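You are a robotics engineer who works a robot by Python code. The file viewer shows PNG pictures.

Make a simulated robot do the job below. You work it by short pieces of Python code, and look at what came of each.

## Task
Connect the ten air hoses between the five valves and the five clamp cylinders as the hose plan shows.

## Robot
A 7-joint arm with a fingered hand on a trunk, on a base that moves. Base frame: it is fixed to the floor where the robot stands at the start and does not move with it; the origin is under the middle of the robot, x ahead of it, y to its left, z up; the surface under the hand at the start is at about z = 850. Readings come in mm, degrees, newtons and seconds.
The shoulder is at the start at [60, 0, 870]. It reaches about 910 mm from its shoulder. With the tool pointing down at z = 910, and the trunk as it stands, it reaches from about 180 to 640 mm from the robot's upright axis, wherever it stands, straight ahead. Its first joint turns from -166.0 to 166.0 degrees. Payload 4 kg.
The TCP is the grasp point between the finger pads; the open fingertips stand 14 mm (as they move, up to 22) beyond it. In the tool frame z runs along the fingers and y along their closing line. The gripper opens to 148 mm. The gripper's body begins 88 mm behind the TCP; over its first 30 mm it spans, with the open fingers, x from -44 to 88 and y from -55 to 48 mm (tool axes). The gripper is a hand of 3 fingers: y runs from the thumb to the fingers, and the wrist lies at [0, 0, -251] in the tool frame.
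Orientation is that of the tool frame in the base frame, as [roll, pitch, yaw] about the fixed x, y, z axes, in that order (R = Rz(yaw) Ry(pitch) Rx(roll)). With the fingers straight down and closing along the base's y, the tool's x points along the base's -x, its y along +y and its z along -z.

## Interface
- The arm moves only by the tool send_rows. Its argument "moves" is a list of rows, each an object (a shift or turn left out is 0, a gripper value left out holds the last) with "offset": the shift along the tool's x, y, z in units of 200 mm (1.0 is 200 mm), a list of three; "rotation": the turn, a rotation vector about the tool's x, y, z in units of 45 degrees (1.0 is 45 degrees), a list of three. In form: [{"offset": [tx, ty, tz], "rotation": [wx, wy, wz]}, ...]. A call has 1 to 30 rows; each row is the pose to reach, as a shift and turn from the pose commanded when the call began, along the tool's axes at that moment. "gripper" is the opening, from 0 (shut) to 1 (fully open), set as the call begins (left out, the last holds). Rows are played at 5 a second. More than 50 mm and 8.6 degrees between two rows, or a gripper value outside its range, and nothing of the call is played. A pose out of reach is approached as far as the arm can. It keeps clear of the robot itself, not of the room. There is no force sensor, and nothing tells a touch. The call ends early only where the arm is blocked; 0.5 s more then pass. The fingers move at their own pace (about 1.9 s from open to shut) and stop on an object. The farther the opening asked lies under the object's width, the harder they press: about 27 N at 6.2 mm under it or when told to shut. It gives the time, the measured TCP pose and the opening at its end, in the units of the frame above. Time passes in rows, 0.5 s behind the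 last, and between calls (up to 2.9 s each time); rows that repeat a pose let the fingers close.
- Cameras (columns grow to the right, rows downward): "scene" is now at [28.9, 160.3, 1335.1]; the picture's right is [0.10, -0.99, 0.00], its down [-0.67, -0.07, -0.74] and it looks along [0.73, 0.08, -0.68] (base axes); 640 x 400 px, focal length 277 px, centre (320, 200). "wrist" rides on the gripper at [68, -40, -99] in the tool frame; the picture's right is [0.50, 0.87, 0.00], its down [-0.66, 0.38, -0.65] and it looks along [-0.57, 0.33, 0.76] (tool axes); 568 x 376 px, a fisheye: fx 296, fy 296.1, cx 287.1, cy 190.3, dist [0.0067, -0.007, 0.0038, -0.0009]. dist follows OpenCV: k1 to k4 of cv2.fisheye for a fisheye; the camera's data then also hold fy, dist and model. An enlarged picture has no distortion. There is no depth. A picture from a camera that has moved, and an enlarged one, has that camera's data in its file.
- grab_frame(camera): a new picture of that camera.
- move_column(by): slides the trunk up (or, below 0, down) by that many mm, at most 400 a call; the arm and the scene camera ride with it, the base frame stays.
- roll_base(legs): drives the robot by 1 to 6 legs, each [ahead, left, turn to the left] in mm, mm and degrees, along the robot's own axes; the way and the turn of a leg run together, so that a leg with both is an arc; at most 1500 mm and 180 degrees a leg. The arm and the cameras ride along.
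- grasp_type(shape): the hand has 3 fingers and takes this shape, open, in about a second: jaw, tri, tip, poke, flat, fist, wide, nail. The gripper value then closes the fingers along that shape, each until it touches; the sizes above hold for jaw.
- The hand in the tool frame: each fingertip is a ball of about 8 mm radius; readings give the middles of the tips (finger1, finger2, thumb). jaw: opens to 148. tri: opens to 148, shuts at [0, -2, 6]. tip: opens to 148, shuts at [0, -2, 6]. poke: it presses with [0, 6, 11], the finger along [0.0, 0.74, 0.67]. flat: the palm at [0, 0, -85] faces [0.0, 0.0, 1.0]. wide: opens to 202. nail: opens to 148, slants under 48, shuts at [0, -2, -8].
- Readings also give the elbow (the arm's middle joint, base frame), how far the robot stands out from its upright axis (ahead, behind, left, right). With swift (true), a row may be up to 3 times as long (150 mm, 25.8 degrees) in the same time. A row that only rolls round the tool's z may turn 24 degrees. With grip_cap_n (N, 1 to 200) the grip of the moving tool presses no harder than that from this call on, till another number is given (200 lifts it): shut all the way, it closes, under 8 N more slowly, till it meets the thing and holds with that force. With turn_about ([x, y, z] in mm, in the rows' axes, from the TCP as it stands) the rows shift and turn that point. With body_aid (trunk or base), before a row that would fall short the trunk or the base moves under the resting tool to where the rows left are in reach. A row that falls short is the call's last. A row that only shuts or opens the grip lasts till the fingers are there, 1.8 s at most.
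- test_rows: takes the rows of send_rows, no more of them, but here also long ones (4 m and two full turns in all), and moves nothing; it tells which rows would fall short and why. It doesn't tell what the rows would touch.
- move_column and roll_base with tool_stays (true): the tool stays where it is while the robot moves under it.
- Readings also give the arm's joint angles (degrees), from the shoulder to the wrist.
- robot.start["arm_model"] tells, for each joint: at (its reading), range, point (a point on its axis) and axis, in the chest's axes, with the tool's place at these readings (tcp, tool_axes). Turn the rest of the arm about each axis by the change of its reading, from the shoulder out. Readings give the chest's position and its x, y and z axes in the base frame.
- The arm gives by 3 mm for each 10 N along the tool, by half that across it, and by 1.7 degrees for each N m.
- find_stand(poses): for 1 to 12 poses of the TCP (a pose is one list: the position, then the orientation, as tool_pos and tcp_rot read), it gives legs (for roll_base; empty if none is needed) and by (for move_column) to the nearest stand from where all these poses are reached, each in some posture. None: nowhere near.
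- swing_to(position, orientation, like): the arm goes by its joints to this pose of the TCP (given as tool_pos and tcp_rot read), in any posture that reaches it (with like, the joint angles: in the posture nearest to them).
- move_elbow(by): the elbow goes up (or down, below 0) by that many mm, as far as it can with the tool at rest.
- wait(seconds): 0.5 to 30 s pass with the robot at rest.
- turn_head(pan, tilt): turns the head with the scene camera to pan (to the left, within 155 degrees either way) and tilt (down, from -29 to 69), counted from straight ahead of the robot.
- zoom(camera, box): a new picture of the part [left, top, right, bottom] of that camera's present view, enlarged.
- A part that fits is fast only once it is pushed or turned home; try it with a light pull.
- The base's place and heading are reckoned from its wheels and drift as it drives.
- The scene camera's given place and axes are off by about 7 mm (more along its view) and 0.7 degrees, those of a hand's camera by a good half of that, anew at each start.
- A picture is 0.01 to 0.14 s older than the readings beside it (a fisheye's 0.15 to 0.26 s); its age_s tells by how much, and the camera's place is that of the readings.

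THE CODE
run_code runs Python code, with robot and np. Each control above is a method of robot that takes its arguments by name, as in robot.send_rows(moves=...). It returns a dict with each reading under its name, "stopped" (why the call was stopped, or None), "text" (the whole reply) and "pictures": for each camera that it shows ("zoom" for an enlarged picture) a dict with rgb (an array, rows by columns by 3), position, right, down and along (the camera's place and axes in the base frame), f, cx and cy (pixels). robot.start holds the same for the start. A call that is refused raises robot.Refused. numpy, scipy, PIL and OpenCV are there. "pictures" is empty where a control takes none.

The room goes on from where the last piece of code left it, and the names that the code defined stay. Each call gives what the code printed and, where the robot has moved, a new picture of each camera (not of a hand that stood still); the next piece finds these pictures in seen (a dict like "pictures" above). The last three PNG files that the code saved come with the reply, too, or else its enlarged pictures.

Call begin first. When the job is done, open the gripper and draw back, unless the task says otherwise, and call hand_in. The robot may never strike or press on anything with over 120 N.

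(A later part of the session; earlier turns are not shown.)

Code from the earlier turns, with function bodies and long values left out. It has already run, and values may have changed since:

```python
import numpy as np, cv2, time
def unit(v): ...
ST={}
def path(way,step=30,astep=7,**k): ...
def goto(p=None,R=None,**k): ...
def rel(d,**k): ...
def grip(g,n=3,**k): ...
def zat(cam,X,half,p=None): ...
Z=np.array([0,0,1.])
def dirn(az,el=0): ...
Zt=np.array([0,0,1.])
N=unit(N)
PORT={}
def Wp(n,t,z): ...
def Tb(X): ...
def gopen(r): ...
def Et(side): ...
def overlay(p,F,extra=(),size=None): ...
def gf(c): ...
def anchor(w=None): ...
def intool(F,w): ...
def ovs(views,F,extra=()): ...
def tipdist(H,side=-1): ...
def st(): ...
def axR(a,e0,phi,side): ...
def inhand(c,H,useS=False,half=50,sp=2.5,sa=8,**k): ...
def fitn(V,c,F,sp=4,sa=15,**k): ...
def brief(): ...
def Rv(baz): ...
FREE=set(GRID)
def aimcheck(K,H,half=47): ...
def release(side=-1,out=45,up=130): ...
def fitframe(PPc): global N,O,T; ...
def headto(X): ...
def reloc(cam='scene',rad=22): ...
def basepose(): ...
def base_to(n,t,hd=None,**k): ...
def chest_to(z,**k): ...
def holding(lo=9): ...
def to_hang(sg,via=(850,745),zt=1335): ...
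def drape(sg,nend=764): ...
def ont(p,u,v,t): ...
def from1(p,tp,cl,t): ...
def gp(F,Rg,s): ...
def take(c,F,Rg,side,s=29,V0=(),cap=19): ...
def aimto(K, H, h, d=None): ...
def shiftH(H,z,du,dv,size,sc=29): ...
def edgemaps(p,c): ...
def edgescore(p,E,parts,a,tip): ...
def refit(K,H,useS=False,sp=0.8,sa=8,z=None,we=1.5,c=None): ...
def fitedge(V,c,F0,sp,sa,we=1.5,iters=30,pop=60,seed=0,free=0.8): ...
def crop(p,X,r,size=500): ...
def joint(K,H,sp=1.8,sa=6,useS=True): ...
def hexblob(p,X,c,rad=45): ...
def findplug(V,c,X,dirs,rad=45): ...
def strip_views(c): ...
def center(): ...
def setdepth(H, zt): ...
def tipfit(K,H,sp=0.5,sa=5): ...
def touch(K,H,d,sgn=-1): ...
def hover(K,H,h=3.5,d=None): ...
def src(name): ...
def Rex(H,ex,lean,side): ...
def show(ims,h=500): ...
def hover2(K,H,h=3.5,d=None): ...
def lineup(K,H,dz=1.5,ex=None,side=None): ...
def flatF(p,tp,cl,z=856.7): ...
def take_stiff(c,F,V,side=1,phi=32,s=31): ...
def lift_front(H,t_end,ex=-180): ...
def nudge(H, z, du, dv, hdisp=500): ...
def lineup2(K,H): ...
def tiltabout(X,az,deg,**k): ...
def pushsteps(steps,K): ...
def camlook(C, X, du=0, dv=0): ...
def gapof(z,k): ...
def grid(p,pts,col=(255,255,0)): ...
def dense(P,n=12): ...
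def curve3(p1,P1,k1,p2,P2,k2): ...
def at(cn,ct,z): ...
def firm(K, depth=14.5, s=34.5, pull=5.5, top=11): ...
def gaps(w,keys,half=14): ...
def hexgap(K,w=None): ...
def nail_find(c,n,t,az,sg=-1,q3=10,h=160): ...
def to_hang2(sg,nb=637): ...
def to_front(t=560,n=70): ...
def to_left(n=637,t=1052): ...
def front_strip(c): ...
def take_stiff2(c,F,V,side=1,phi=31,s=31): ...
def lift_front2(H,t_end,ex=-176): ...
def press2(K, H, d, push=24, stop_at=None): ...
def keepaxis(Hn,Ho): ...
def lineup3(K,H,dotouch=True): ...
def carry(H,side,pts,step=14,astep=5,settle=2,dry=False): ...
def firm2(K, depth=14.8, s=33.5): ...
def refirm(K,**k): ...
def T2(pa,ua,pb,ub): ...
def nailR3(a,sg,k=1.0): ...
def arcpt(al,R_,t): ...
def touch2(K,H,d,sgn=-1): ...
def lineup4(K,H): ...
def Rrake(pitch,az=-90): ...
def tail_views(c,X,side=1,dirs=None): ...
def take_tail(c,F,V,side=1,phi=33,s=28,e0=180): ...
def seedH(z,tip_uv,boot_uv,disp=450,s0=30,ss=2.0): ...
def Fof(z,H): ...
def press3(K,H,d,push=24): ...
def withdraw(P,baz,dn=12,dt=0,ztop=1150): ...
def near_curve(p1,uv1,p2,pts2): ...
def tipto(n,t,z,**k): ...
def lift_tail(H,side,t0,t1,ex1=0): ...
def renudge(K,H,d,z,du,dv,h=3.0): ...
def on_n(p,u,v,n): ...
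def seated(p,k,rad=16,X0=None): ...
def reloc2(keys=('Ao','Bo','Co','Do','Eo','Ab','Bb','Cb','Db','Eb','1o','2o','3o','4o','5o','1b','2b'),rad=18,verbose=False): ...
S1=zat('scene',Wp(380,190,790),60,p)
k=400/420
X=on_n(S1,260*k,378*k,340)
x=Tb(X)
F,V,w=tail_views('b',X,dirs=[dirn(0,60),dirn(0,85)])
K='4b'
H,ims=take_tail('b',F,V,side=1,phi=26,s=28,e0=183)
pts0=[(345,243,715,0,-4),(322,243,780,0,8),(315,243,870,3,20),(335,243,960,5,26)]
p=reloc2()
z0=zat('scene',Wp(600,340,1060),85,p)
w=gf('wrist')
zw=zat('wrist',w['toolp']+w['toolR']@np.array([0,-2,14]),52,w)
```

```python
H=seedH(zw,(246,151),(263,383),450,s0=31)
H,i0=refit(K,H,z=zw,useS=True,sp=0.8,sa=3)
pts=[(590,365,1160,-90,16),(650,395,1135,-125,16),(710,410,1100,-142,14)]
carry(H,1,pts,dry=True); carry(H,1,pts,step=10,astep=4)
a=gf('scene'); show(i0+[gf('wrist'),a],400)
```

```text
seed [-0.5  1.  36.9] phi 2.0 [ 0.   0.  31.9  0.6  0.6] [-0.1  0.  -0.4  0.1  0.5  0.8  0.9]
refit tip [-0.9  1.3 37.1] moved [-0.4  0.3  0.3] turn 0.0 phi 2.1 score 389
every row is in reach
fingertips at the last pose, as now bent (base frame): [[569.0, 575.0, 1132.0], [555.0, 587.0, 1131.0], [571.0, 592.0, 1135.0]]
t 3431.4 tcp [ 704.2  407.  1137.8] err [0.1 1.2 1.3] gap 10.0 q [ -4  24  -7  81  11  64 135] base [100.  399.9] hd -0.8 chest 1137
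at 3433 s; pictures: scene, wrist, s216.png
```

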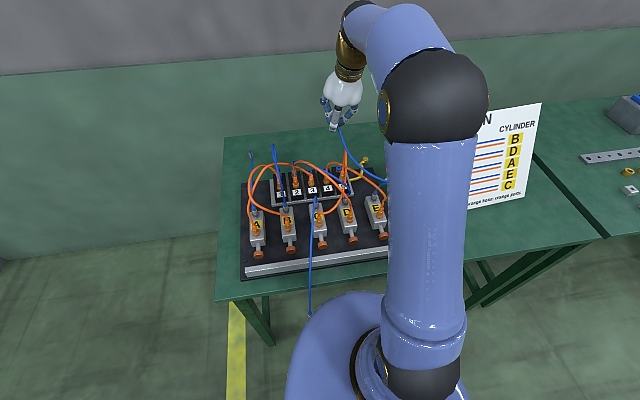

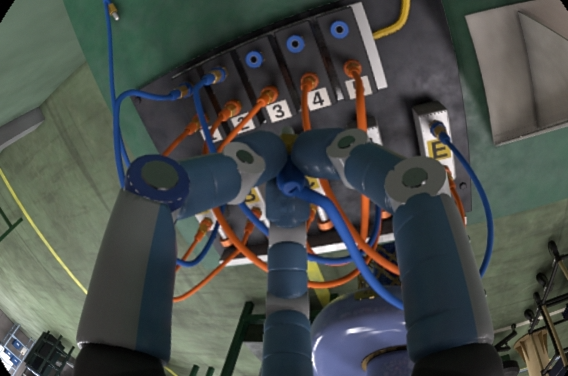

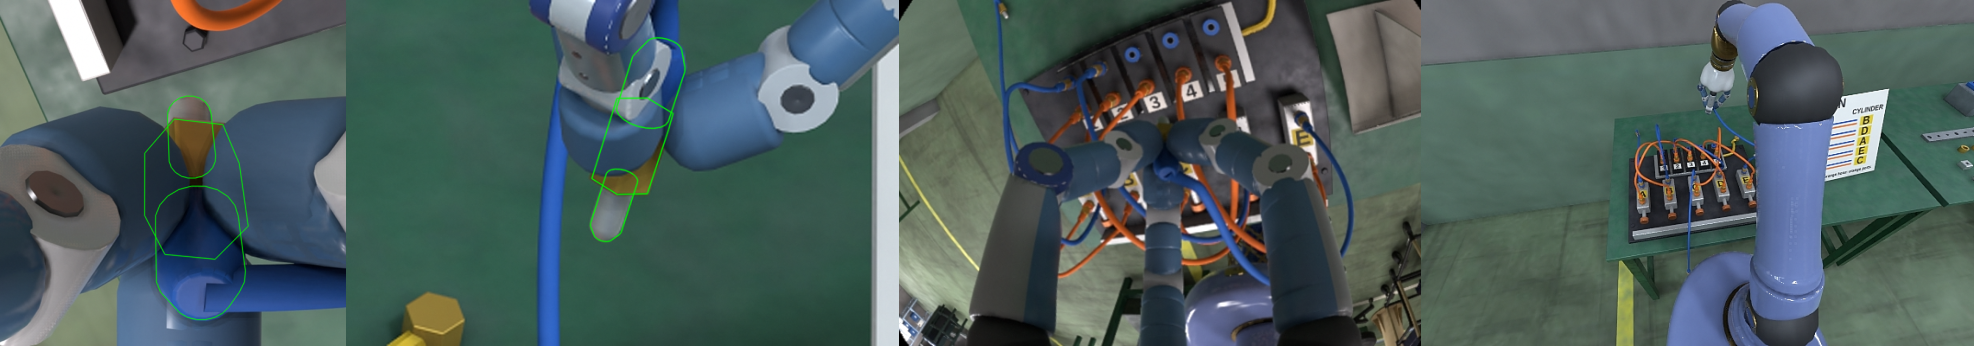

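```python
pts=[(755,418,1060,-146,10),(762,421,1000,-148,4),(753,422,960,-148,0)]
carry(H,1,pts,dry=True); carry(H,1,pts,step=10,astep=3)
w=gf('wrist'); zw=zat('wrist',w['toolp']+w['toolR']@np.array([0,-2,14]),52,w); a=headto(PORT[K]+30*Z); z0=zat('scene',Wp(720,400,980),55,a)
H2,i0=refit(K,H,z=zw,sp=0.6,sa=4)
show([overlay(zw,Fof(zw,H))]+i0+[w,z0],400); print(ST['r']['fingertips'])
```

```text
every row is in reach
fingertips at the last pose, as now bent (base frame): [[612.0, 603.0, 994.0], [599.0, 616.0, 993.0], [616.0, 620.0, 995.0]]
t 3437.2 tcp [753.  421.6 997.2] err [-1.3 -1.6  0.1] gap 9.5 q [-10  49 -11  62   7  68 147] base [100.  399.9] hd -0.8 chest 1137 
refit tip [-0.3  0.2 37.2] moved [ 0.6 -1.1  0.1] turn 2.0 phi 2.6 score 140
[[8.9, 5.1, 5.3], [-11.1, 4.4, 5.0], [0.5, -9.0, 3.9]]
at 3438 s; pictures: scene, wrist, s217.png
```

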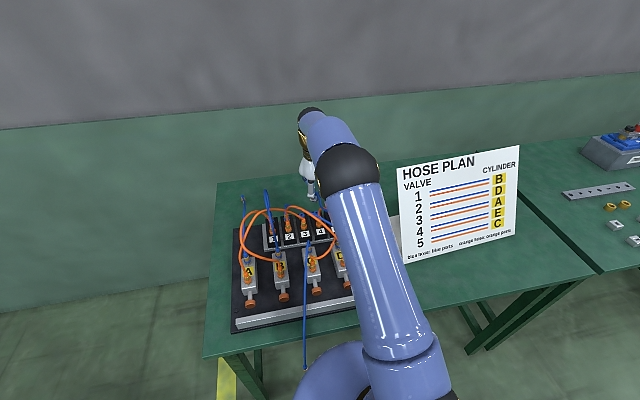

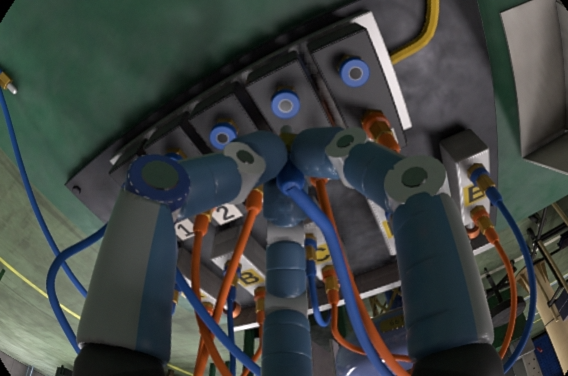

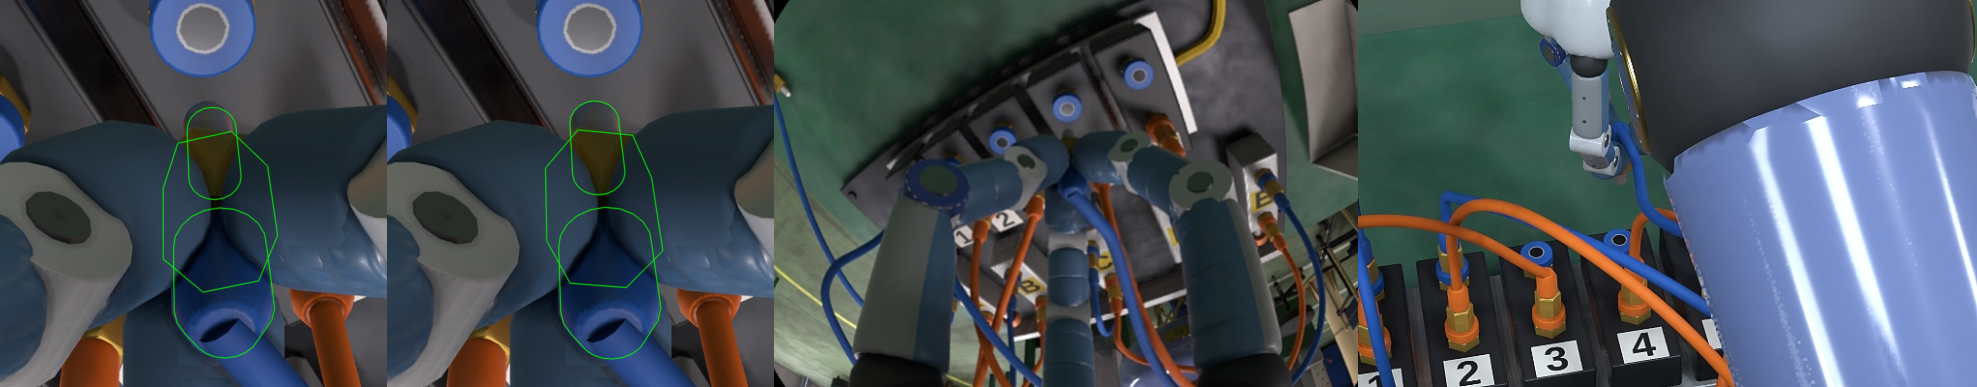

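```python
H=H2
carry(H,1,[(751,423,937,-148,0)],step=8,astep=3)
H,d,z,ims=lineup4(K,H); brief(); print(ST['r']['fingertips'])
show(ims+[z],490)
```

```text
t 3439.3 tcp [753.1 424.6 975.2] err [0.8 0.5 1. ] gap 9.5 q [-10  52 -11  60   7  69 147] base [100.  399.9] hd -0.8 chest 1137 
aim 4b ports 0 pnp [0. 0. 0.] ring shift [-1.7 -0.4] (135) tip-hole [ 4.4  0.2 21.8] tilt 0.3
aim 4b ports 0 pnp [0. 0. 0.] ring shift [-0.  -1.6] (196) tip-hole [-1.4  1.1  8.1] tilt 0.4
[(4, -0.4), (1.5, 1.4), (-1, 1.1), (-3.5, 3.4)]
touch at -3.5 give 3.4 ports 0 tip in tool [-0.3  0.2 37.2] -> [-1.   0.6 38.6]
aim 4b ports 0 pnp [0. 0. 0.] ring shift [-0.4 -0.7] (126) tip-hole [2.6 6.3 3.6] tilt 0.4
aim 4b ports 0 pnp [0. 0. 0.] ring shift [-1.  -0.9] (160) tip-hole [-0.1 -1.6  4.1] tilt 0.4
t 3446.6 tcp [749.4 421.3 958.7] err [-0.5 -1.3  0.7] gap 9.5 q [-10  53 -12  63   8  66 147] base [100.  399.9] hd -0.8 chest 1137 
[[9.1, 5.4, 5.7], [-11.1, 4.4, 5.0], [0.5, -9.0, 3.9]]
at 3447 s; pictures: scene, wrist, s218.png
```

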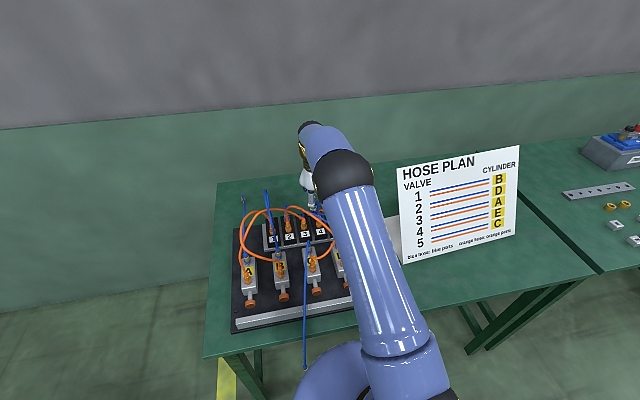

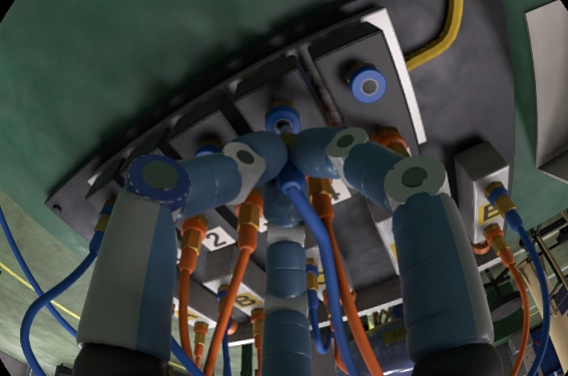

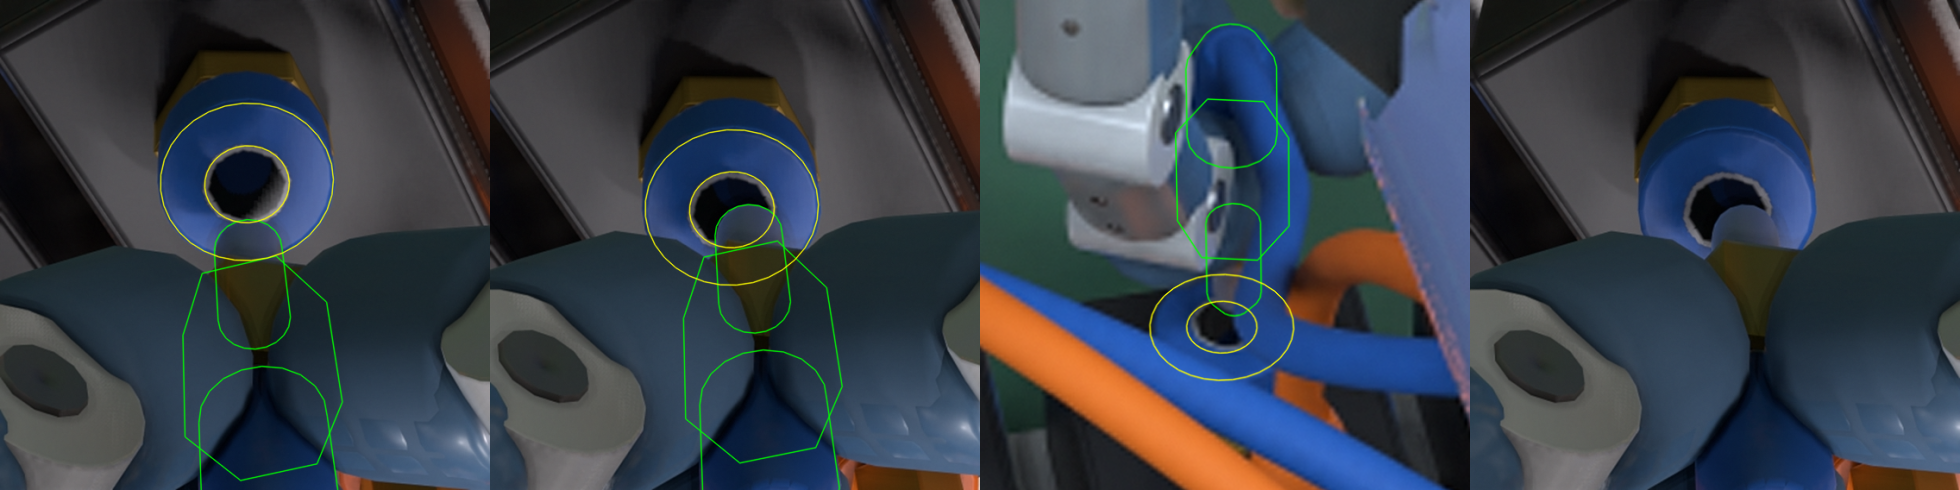

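```python
aimto(K,H,3,d); d,im0,z,Ft=aimcheck(K,H)
ok,im=press3(K,H,d); print(ok); brief()
show([im0]+im,490)
```

```text
aim 4b ports 0 pnp [0. 0. 0.] ring shift [-0.7  0.9] (170) tip-hole [-0.6 -0.3  3.4] tilt 0.3
  cmd 7.0 reached 4.5 lateral [ 1.1 -0.7] gap 9.5
  cmd 12.0 reached 9.2 lateral [ 1.9 -1.2] gap 9.5
  cmd 18.0 reached 12.1 lateral [ 2.  -0.7] gap 9.6
  cmd 22.0 reached 15.1 lateral [ 0.8 -0.4] gap 9.6
  cmd 11.4 reached 14.3 lateral [ 0.8 -0.7] gap 9.1
  cmd 22.1 reached 15.3 lateral [ 1.5 -0.5] gap 9.1
True
t 3456.3 tcp [752.  425.3 940.9] err [1.2 1.  2. ] gap 9.1 q [ -9  55  -9  62   6  65 148] base [100. 400.] hd -0.8 chest 1137
at 3456 s; pictures: scene, wrist, s219.png
```

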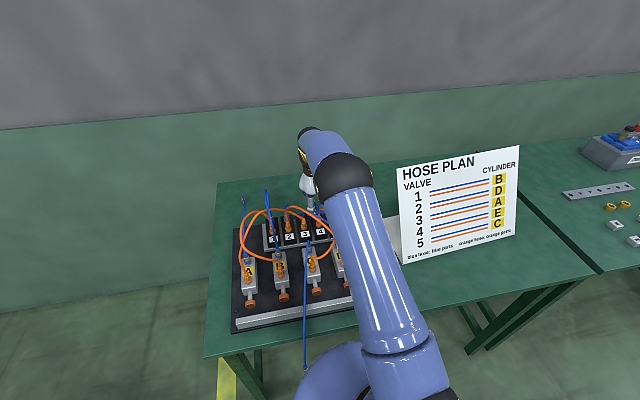

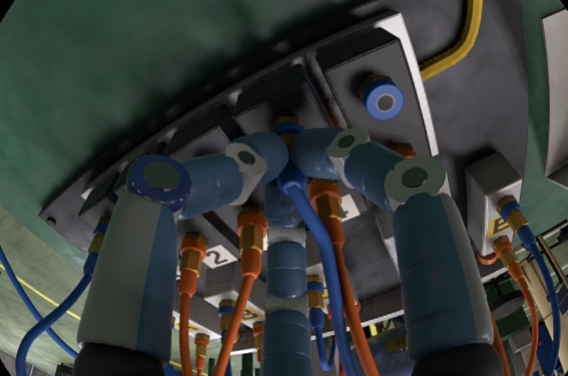

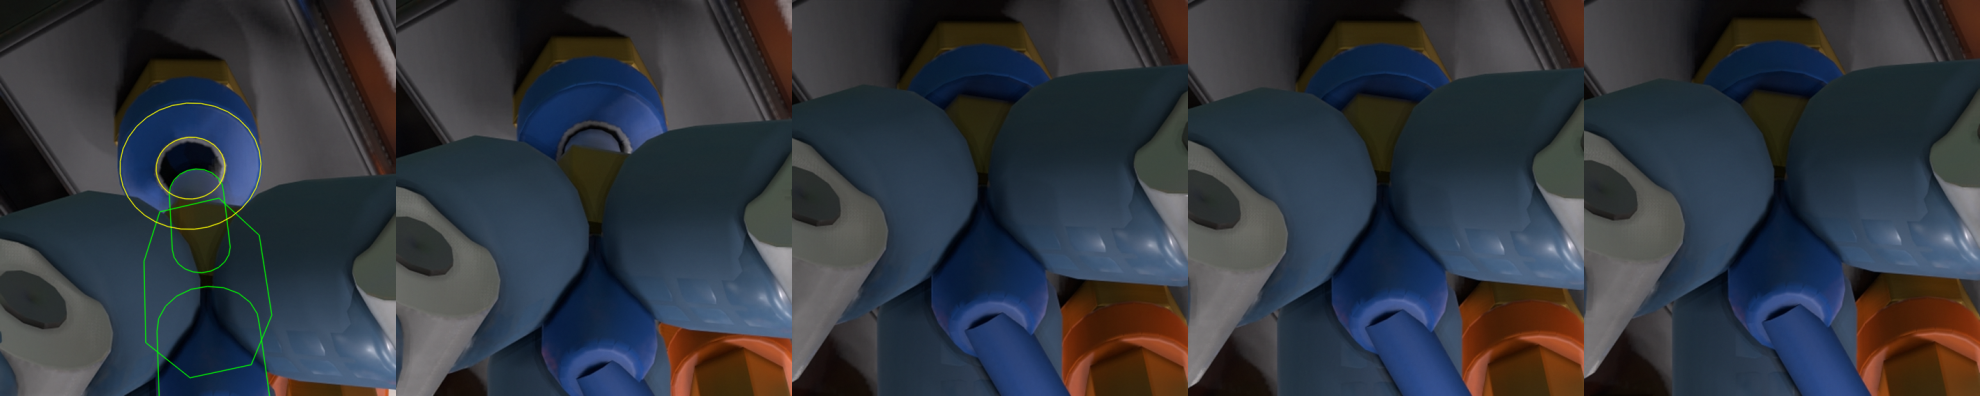

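```python
def lastpush(dp=9):
    w=gf('wrist'); z0=w['toolp'][2]; P=ST['cp'].copy(); e=(w['toolp']-P)[2]
    goto(P-(dp-max(e-1,0)*0.5)*Z,step=2.5,settle=2,tol=25); w=gf('wrist'); print('moved %.1f'%(z0-w['toolp'][2]),'gap',ST['r']['finger_gap'])
    goto(P,step=3,settle=1,tol=25)
lastpush(); FREE.discard(K)
grip(gopen(20),5,grip_cap_n=8); w=gf('wrist'); i0=zat('wrist',PORT[K]+12*Z,47,w)
withdraw(PORT[K],0,16,0)
w=gf('wrist'); show([i0,w],500)
```

```text
moved -0.8 gap 9.1
t 3463.9 tcp [ 767.2  424.2 1081.5] err [ 0.3 -0.1  2.6] gap 24.0 q [ -8  53 -11  40   6  89 148] base [100.  399.9] hd -0.8 chest 1138
at 3464 s; pictures: scene, wrist, s220.png
```

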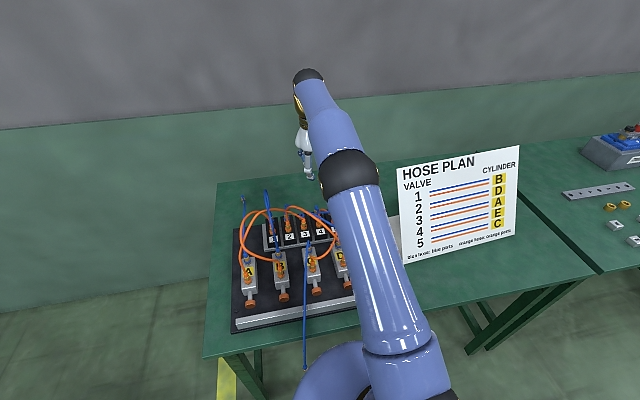

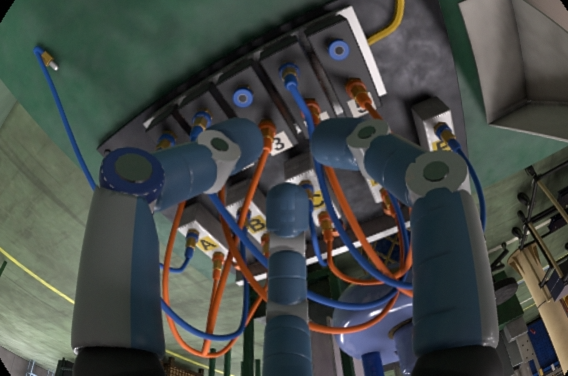

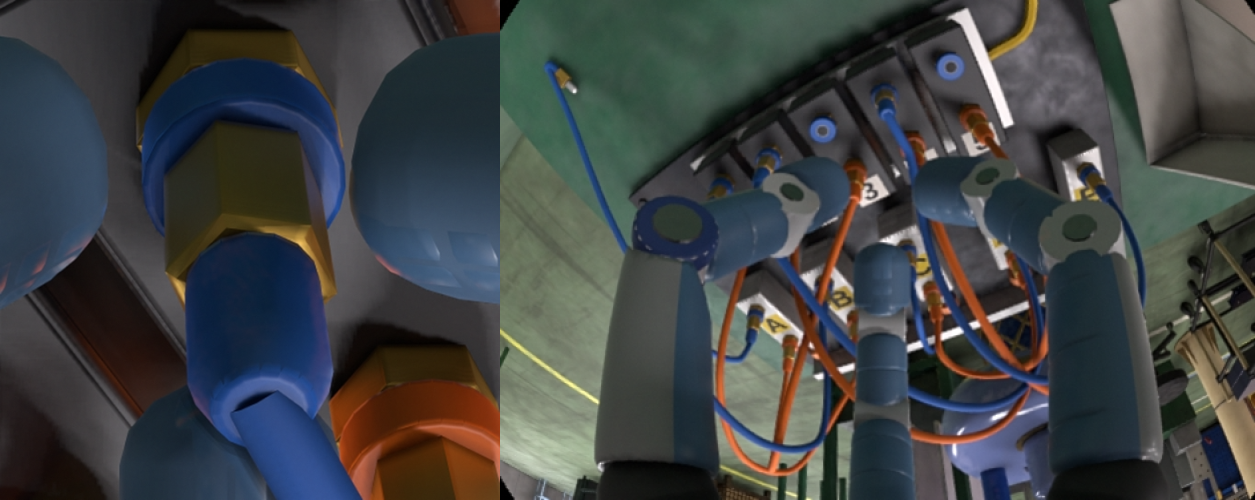

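```python
path([(Wp(735,420,1165),None),(Wp(600,420,1230),Rv(30)),(Wp(460,400,1230),Rv(110))],step=25)
base_to(-150,560,0); chest_to(860); goto(Wp(200,320,1000),Rv(120)); p=reloc2()
z0=zat('scene',Wp(620,450,980),70,p)
p=headto(Wp(360,530,760)); S1=zat('scene',Wp(360,530,750),50,p); show([z0,S1],600)
```

```text
t 3472.4 tcp [ 213.8  569.1 1230.3] err [0. 0. 0.] gap 24.0 q [ -4 -11  -3 106   0  85  11] base [-148.8  565.2] hd 0.2 chest 1138 
frame from 12 shift [-2.7  2.3] turn -0.04 res 2.28
at 3481 s; pictures: scene, wrist, s221.png
```

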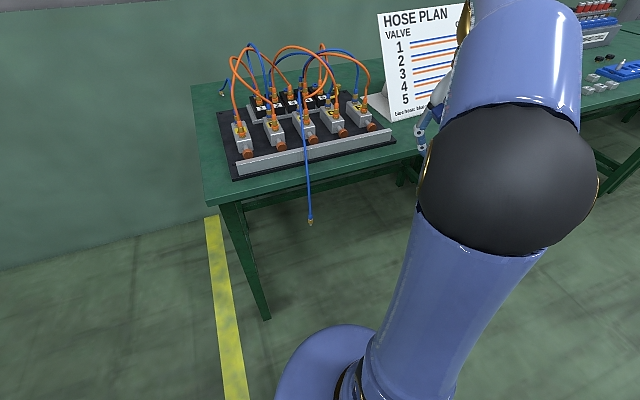

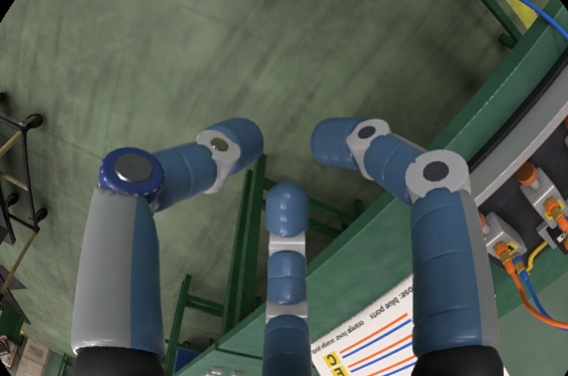

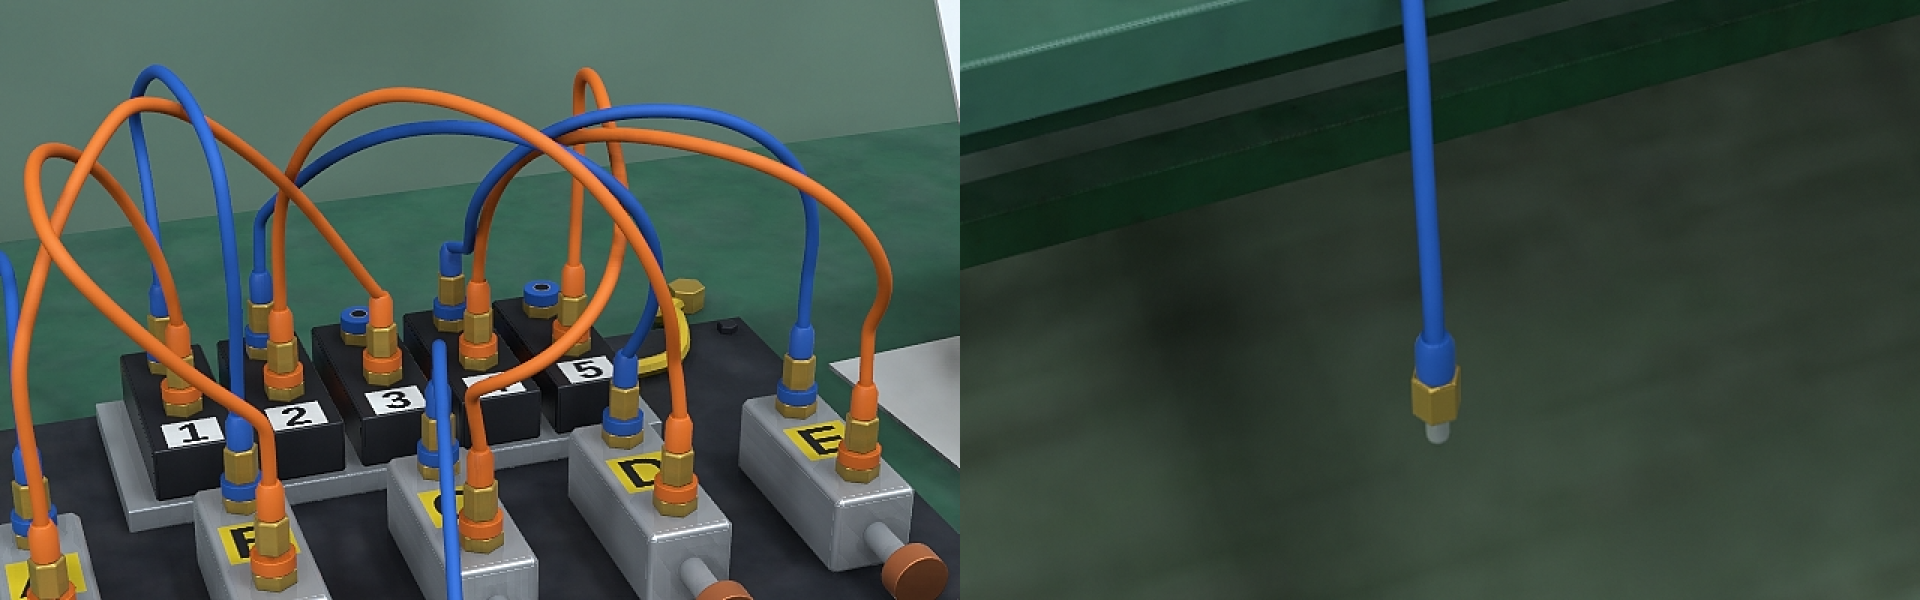

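```python
K='5b'
k=400/600; X=on_n(S1,476*k,397*k,356); x=Tb(X); print(x)
assert 320<x[0]<390 and 450<x[1]<600 and 620<x[2]<790
F,V,w=tail_views('b',X,dirs=[dirn(0,60),dirn(0,85)])
show(ovs(V,F)+[w],500)
```

```text
[356.  532.4 711.8]
hex at [354.1 533.8 714.3] [0.01, 0.01]
tip [353.8 533.7 695.5] hosedir az,el [-36.9  89.9] score 790
t 3489.4 tcp [312.6 522.2 756.8] err [-1.   0.7 -0. ] gap 44.0 q [  7   6   0 126   3  33 -64] base [-146.   562.2] hd 0.3 chest 860
at 3489 s; pictures: scene, wrist, s222.png
```

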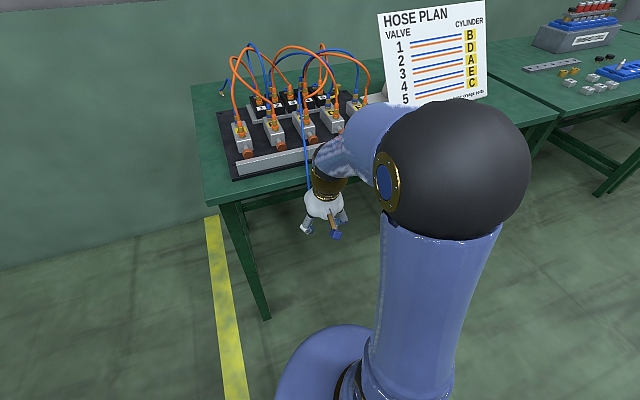

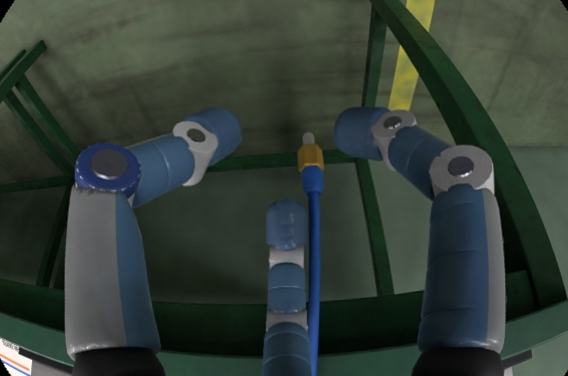

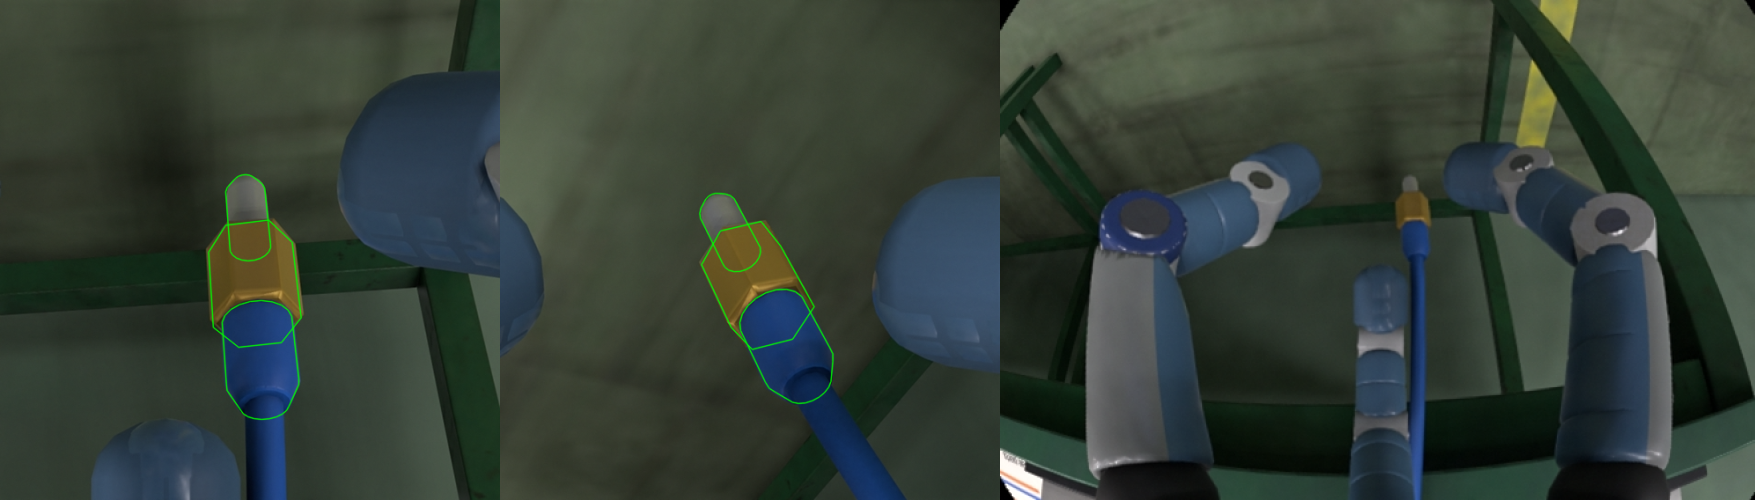

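```python
rel(-12*N,step=8)
H,ims=take_tail('b',F,V,side=1,phi=30,s=28,e0=180)
show(ims+[gf('wrist')],500)
```

```text
tip [353.7 533.7 696.3] hosedir az,el [65.5 89.9] score 1164
gap 25.0 r [19.4 19.9 20. ] z [6.1 4.4 5.6] tcp [351.9 533.2 730.6] err [ 0.2 -0.6  0.6]
gap 8.1 r [10.6 11.1  0.8] z [4.2 5.1 1.3] tcp [352.  533.5 730.4] err [ 0.3 -0.3  0.4]
tip [356.8 536.4 698.1] hosedir az,el [13.3 89.3] score 128 | in tool [  3.  -11.9  30.4] [0.002, 0.51, -0.86] phi 30.7
s [30.3 29.4 30.9] up [0.3 0.1 5. ] lat [  7.1 -13.7  -3.6] d [ 7.1 13.7  6.2]
t 3500.3 tcp [351.7 534.2 731.2] err [0.  0.4 1.2] gap 8.1 q [ -7   9 -12 134  33   8 -36] base [-146.   562.2] hd 0.3 chest 859
at 3503 s; pictures: scene, wrist, s223.png
```

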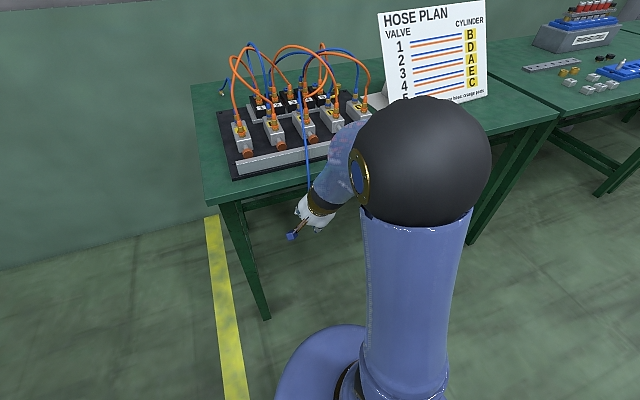

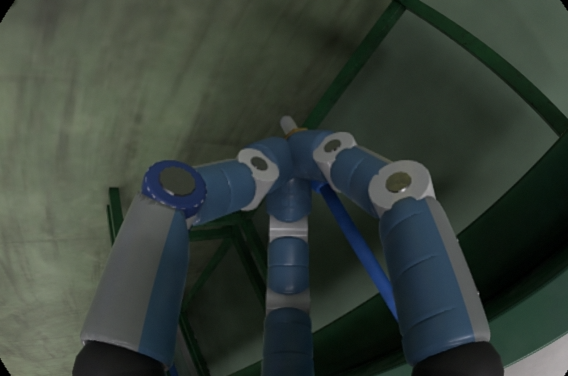

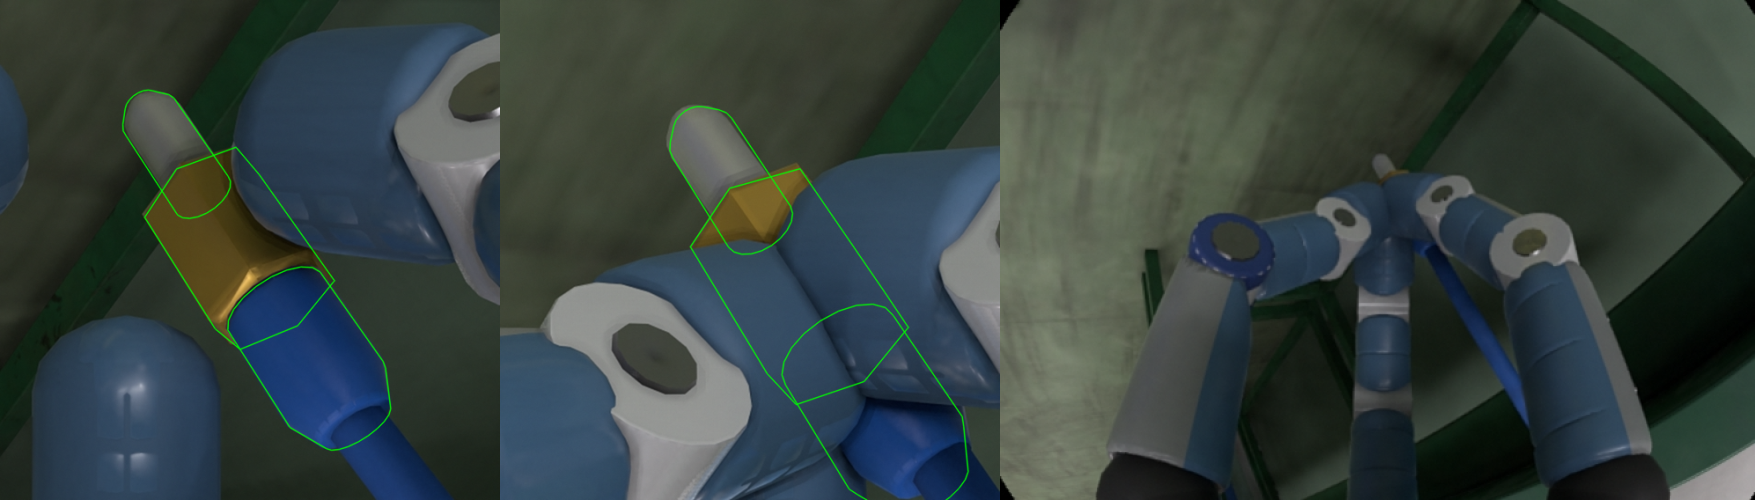

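```python
def take2(c,F,Rg,side,s=29,V0=(),cap=19,deep=3.0):
    E=Rg@Et(side); grip(gopen(20),2,grip_cap_n=8)
    goto(gp(F,Rg,s)+15*E-3*Rg[:,2],Rg,step=10,settle=2); robot.wait(seconds=2); w=anchor()
    z=zat('wrist',F['tip']+25*F['a'],55,w); F=fitn([z]+list(V0),c,F,sp=3,sa=5,free=1.2); ims=[overlay(z,F)]
    goto(gp(F,Rg,s)-deep*E,Rg,step=5,settle=2); w=st(); H=intool(F,w); ims.append(zat('wrist',F['tip']+25*F['a'],55,w)['rgb'])
    grip(0,6,grip_cap_n=8); grip(0,6,grip_cap_n=cap); w=st()
    a=unit(H[1]*0.6-0.4*Zt); H=(6*Zt-(s+1)*a,a)
    Fh,H,V=inhand(c,H,sp=3,sa=8,useS=False); print(tipdist(H,side)); return H,ims+ovs(V,Fh)
grip(gopen(22),6,grip_cap_n=8); Rg=axR(F['a'],dirn(180),27,1); E=Rg@Et(1)
goto(gp(F,Rg,28)+20*E,Rg,step=5); robot.wait(seconds=3)
H,ims=take2('b',F,Rg,1,s=27.5,V0=V,deep=3.0); brief()
show(ims+[gf('wrist')],450)
```

```text
tip [350.2 532.6 697.2] hosedir az,el [ 4.3 88.4] score 1180
gap 25.2 r [19.7 20.9 19.5] z [6.  5.6 6.1] tcp [349.9 532.2 731.4] err [-1.  -0.5  0. ]
gap 9.9 r [10.4 12.6  9.8] z [5.3 5.1 3.7] tcp [349.8 532.2 731.3] err [-1.1 -0.5 -0.1]
tip [355.1 532.2 697.2] hosedir az,el [167.2  85. ] score 223 | in tool [  0.  -10.8  32.8] [0.02, 0.377, -0.926] phi 22.2
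s [31.7 31.5 27.3] up [-4.4 -4.5 10. ] lat [  8.4 -12.1  -1. ] d [ 9.4 12.9 10.1]
t 3518.2 tcp [349.  532.6 731.7] err [-1.9 -0.1  0.3] gap 9.9 q [-12  10 -18 132  26  13 -29] base [-146.   562.2] hd 0.3 chest 859
at 3518 s; pictures: scene, wrist, s224.png
```

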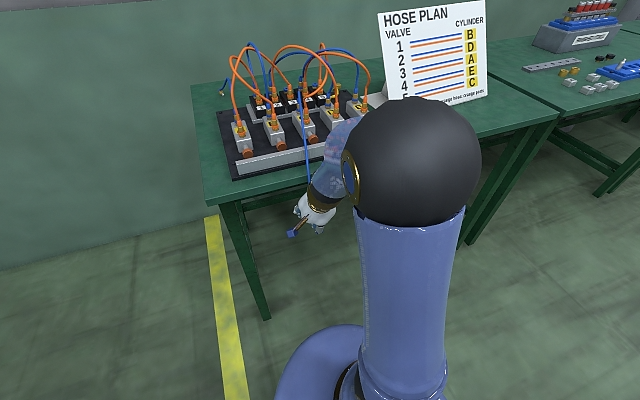

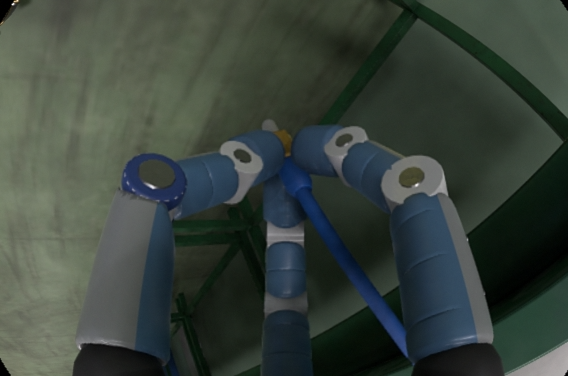

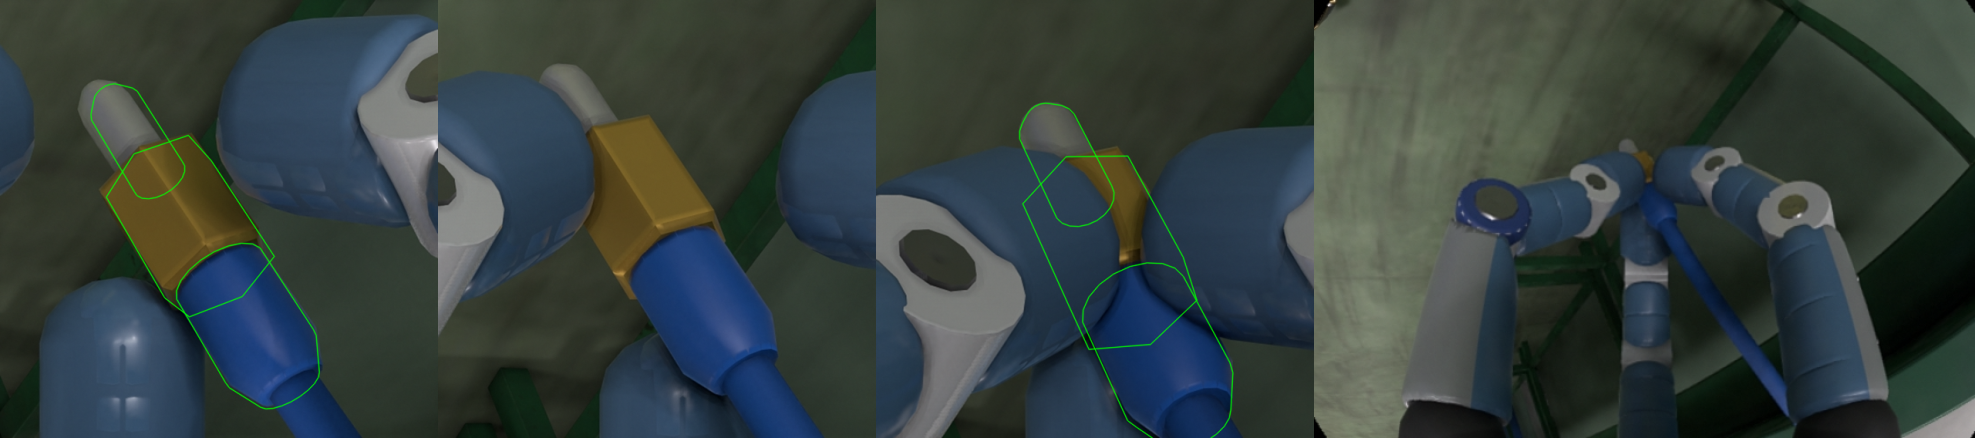

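```python
pts0=[(345,532,715,0,-4),(322,528,780,0,10),(315,522,870,-3,24),(335,515,960,-5,30)]
carry(H,1,pts0,dry=True); carry(H,1,pts0,step=14,astep=4)
chest_to(1140,tool_stays=True); holding(5)
carry(H,1,[(360,505,1050,-3,28),(425,490,1110,0,26)],step=14,astep=4)
base_to(20,400,tool_stays=True); holding(5)
pts=[(490,460,1165,15,24),(560,425,1190,50,22)]
carry(H,1,pts,dry=True); carry(H,1,pts,step=12,astep=4)
base_to(122,260,tool_stays=True); holding(5)
p=reloc2(); z0=zat('scene',Wp(600,450,1080),85,p)
w=gf('wrist'); zw=zat('wrist',w['toolp']+w['toolR']@np.array([0,-2,14]),52,w)
show([z0,w,overlay(zw,Fof(zw,H))],450)
```

```text
every row is in reach
fingertips at the last pose, as now bent (base frame): [[194.0, 615.0, 985.0], [197.0, 594.0, 986.0], [181.0, 603.0, 989.0]]
t 3522.9 tcp [349.2 513.8 991.3] err [-0.8  0.9  0.3] gap 9.8 q [-11  22 -28  62  11 106  -8] base [-146.   562.2] hd 0.3 chest 858 
t 3530.9 tcp [ 437.9  490.  1140. ] err [-0.1  0.7 -2. ] gap 9.9 q [ -6  36 -24  64  14  88 -16] base [-146.   562.2] hd 0.3 chest 1140 
t 3536.2 tcp [ 439.4  488.7 1140.5] err [0. 0. 0.] gap 0.2 q [-30   6 -18 105   4  73  11] base [ 18.1 398.2] hd 0.1 chest 1140 
Traceback (most recent call last):
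  File "code351", line 5, in <module>
    base_to(20,400,tool_stays=True); holding(5)
                                     ~~~~~~~^^^
RuntimeError: hand is empty, gap 0.2
at 3537 s; pictures: scene, wrist
```

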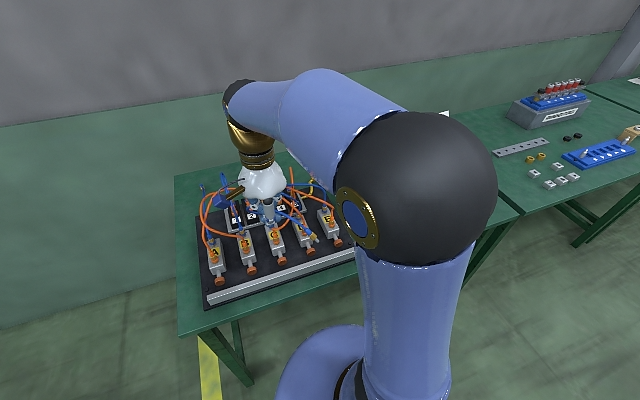

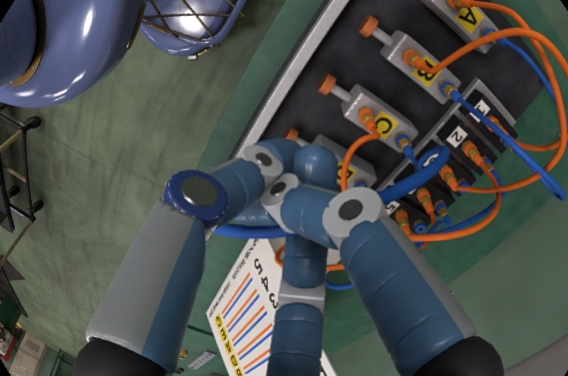

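```python
a=headto(Wp(450,480,1140)); z0=zat('scene',Wp(460,470,1140),60,a); print(ST['r']['fingertips']); show([z0,gf('wrist')],600)
```

```text
[[-18.1, -8.6, -7.5], [9.7, 5.9, 0.7], [-0.5, 1.3, 6.1]]
at 3542 s; pictures: scene, wrist, s225.png
```

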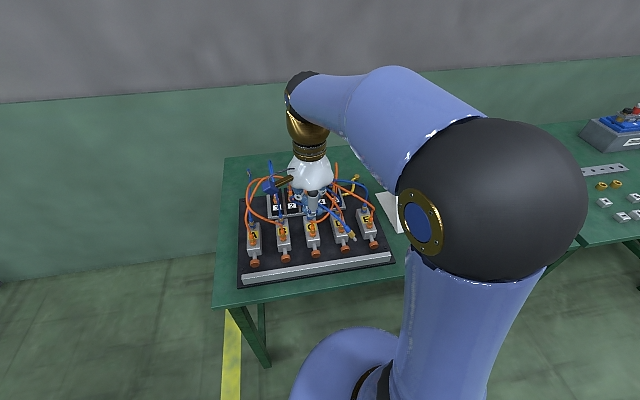

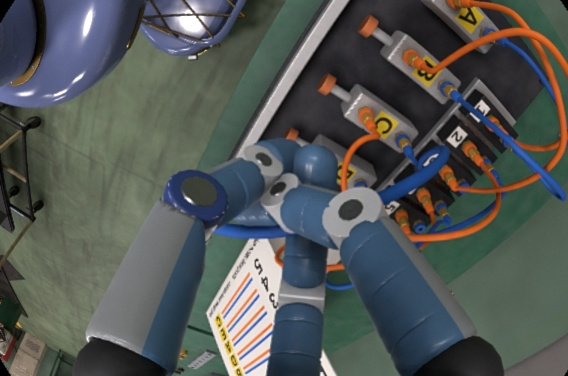

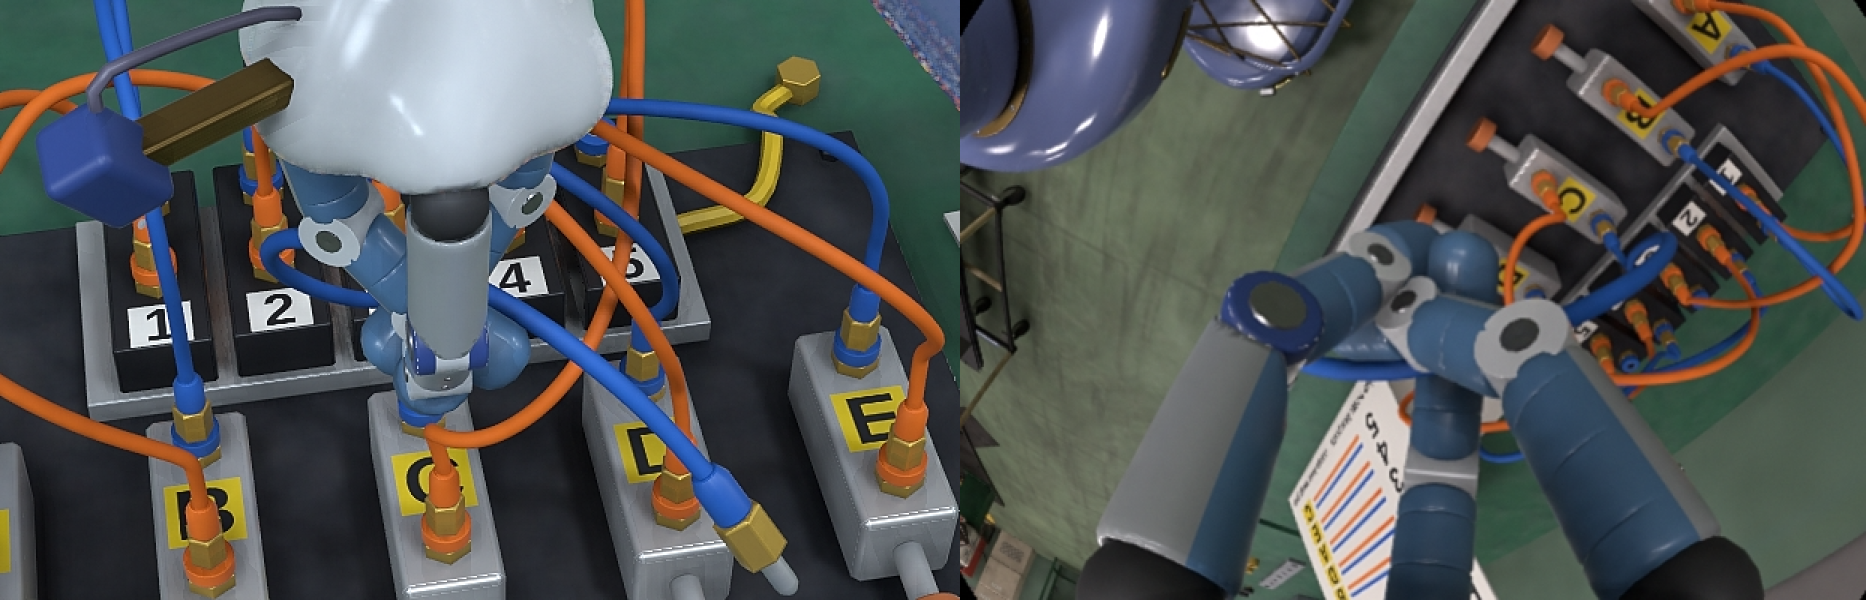

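```python
base_to(-130,520,tool_stays=True)
R=ST['cR']; path([(Wp(385,500,1080),R),(Wp(350,512,990),R),(Wp(340,520,900),Rv(120))],step=10,settle=2); brief(); i0=gf('wrist')
grip(gopen(55),9,grip_cap_n=8); robot.wait(seconds=1); goto(Wp(280,520,960),step=10); robot.wait(seconds=3)
chest_to(860,tool_stays=True); goto(Wp(200,320,1000),Rv(120)); p=reloc2()
z0=zat('scene',Wp(620,450,980),70,p)
p=headto(Wp(360,530,760)); S1=zat('scene',Wp(360,520,760),60,p); show([i0,z0,S1],430)
```

```text
t 3548.7 tcp [ 431.1  486.6 1140.4] err [0. 0. 0.] gap 0.2 q [-10  31 -22  71  12  84 -11] base [-131.3  516.4] hd 0.1 chest 1139 
t 3555.2 tcp [340.3 519.4 899. ] err [ 0.3 -0.6 -1. ] gap 0.2 q [-14  33 -16 116  16  33 -13] base [-131.2  516.3] hd 0.1 chest 1139 
frame from 11 shift [ 0.8 -3.1] turn -0.08 res 0.96
at 3575 s; pictures: scene, wrist, s226.png
```

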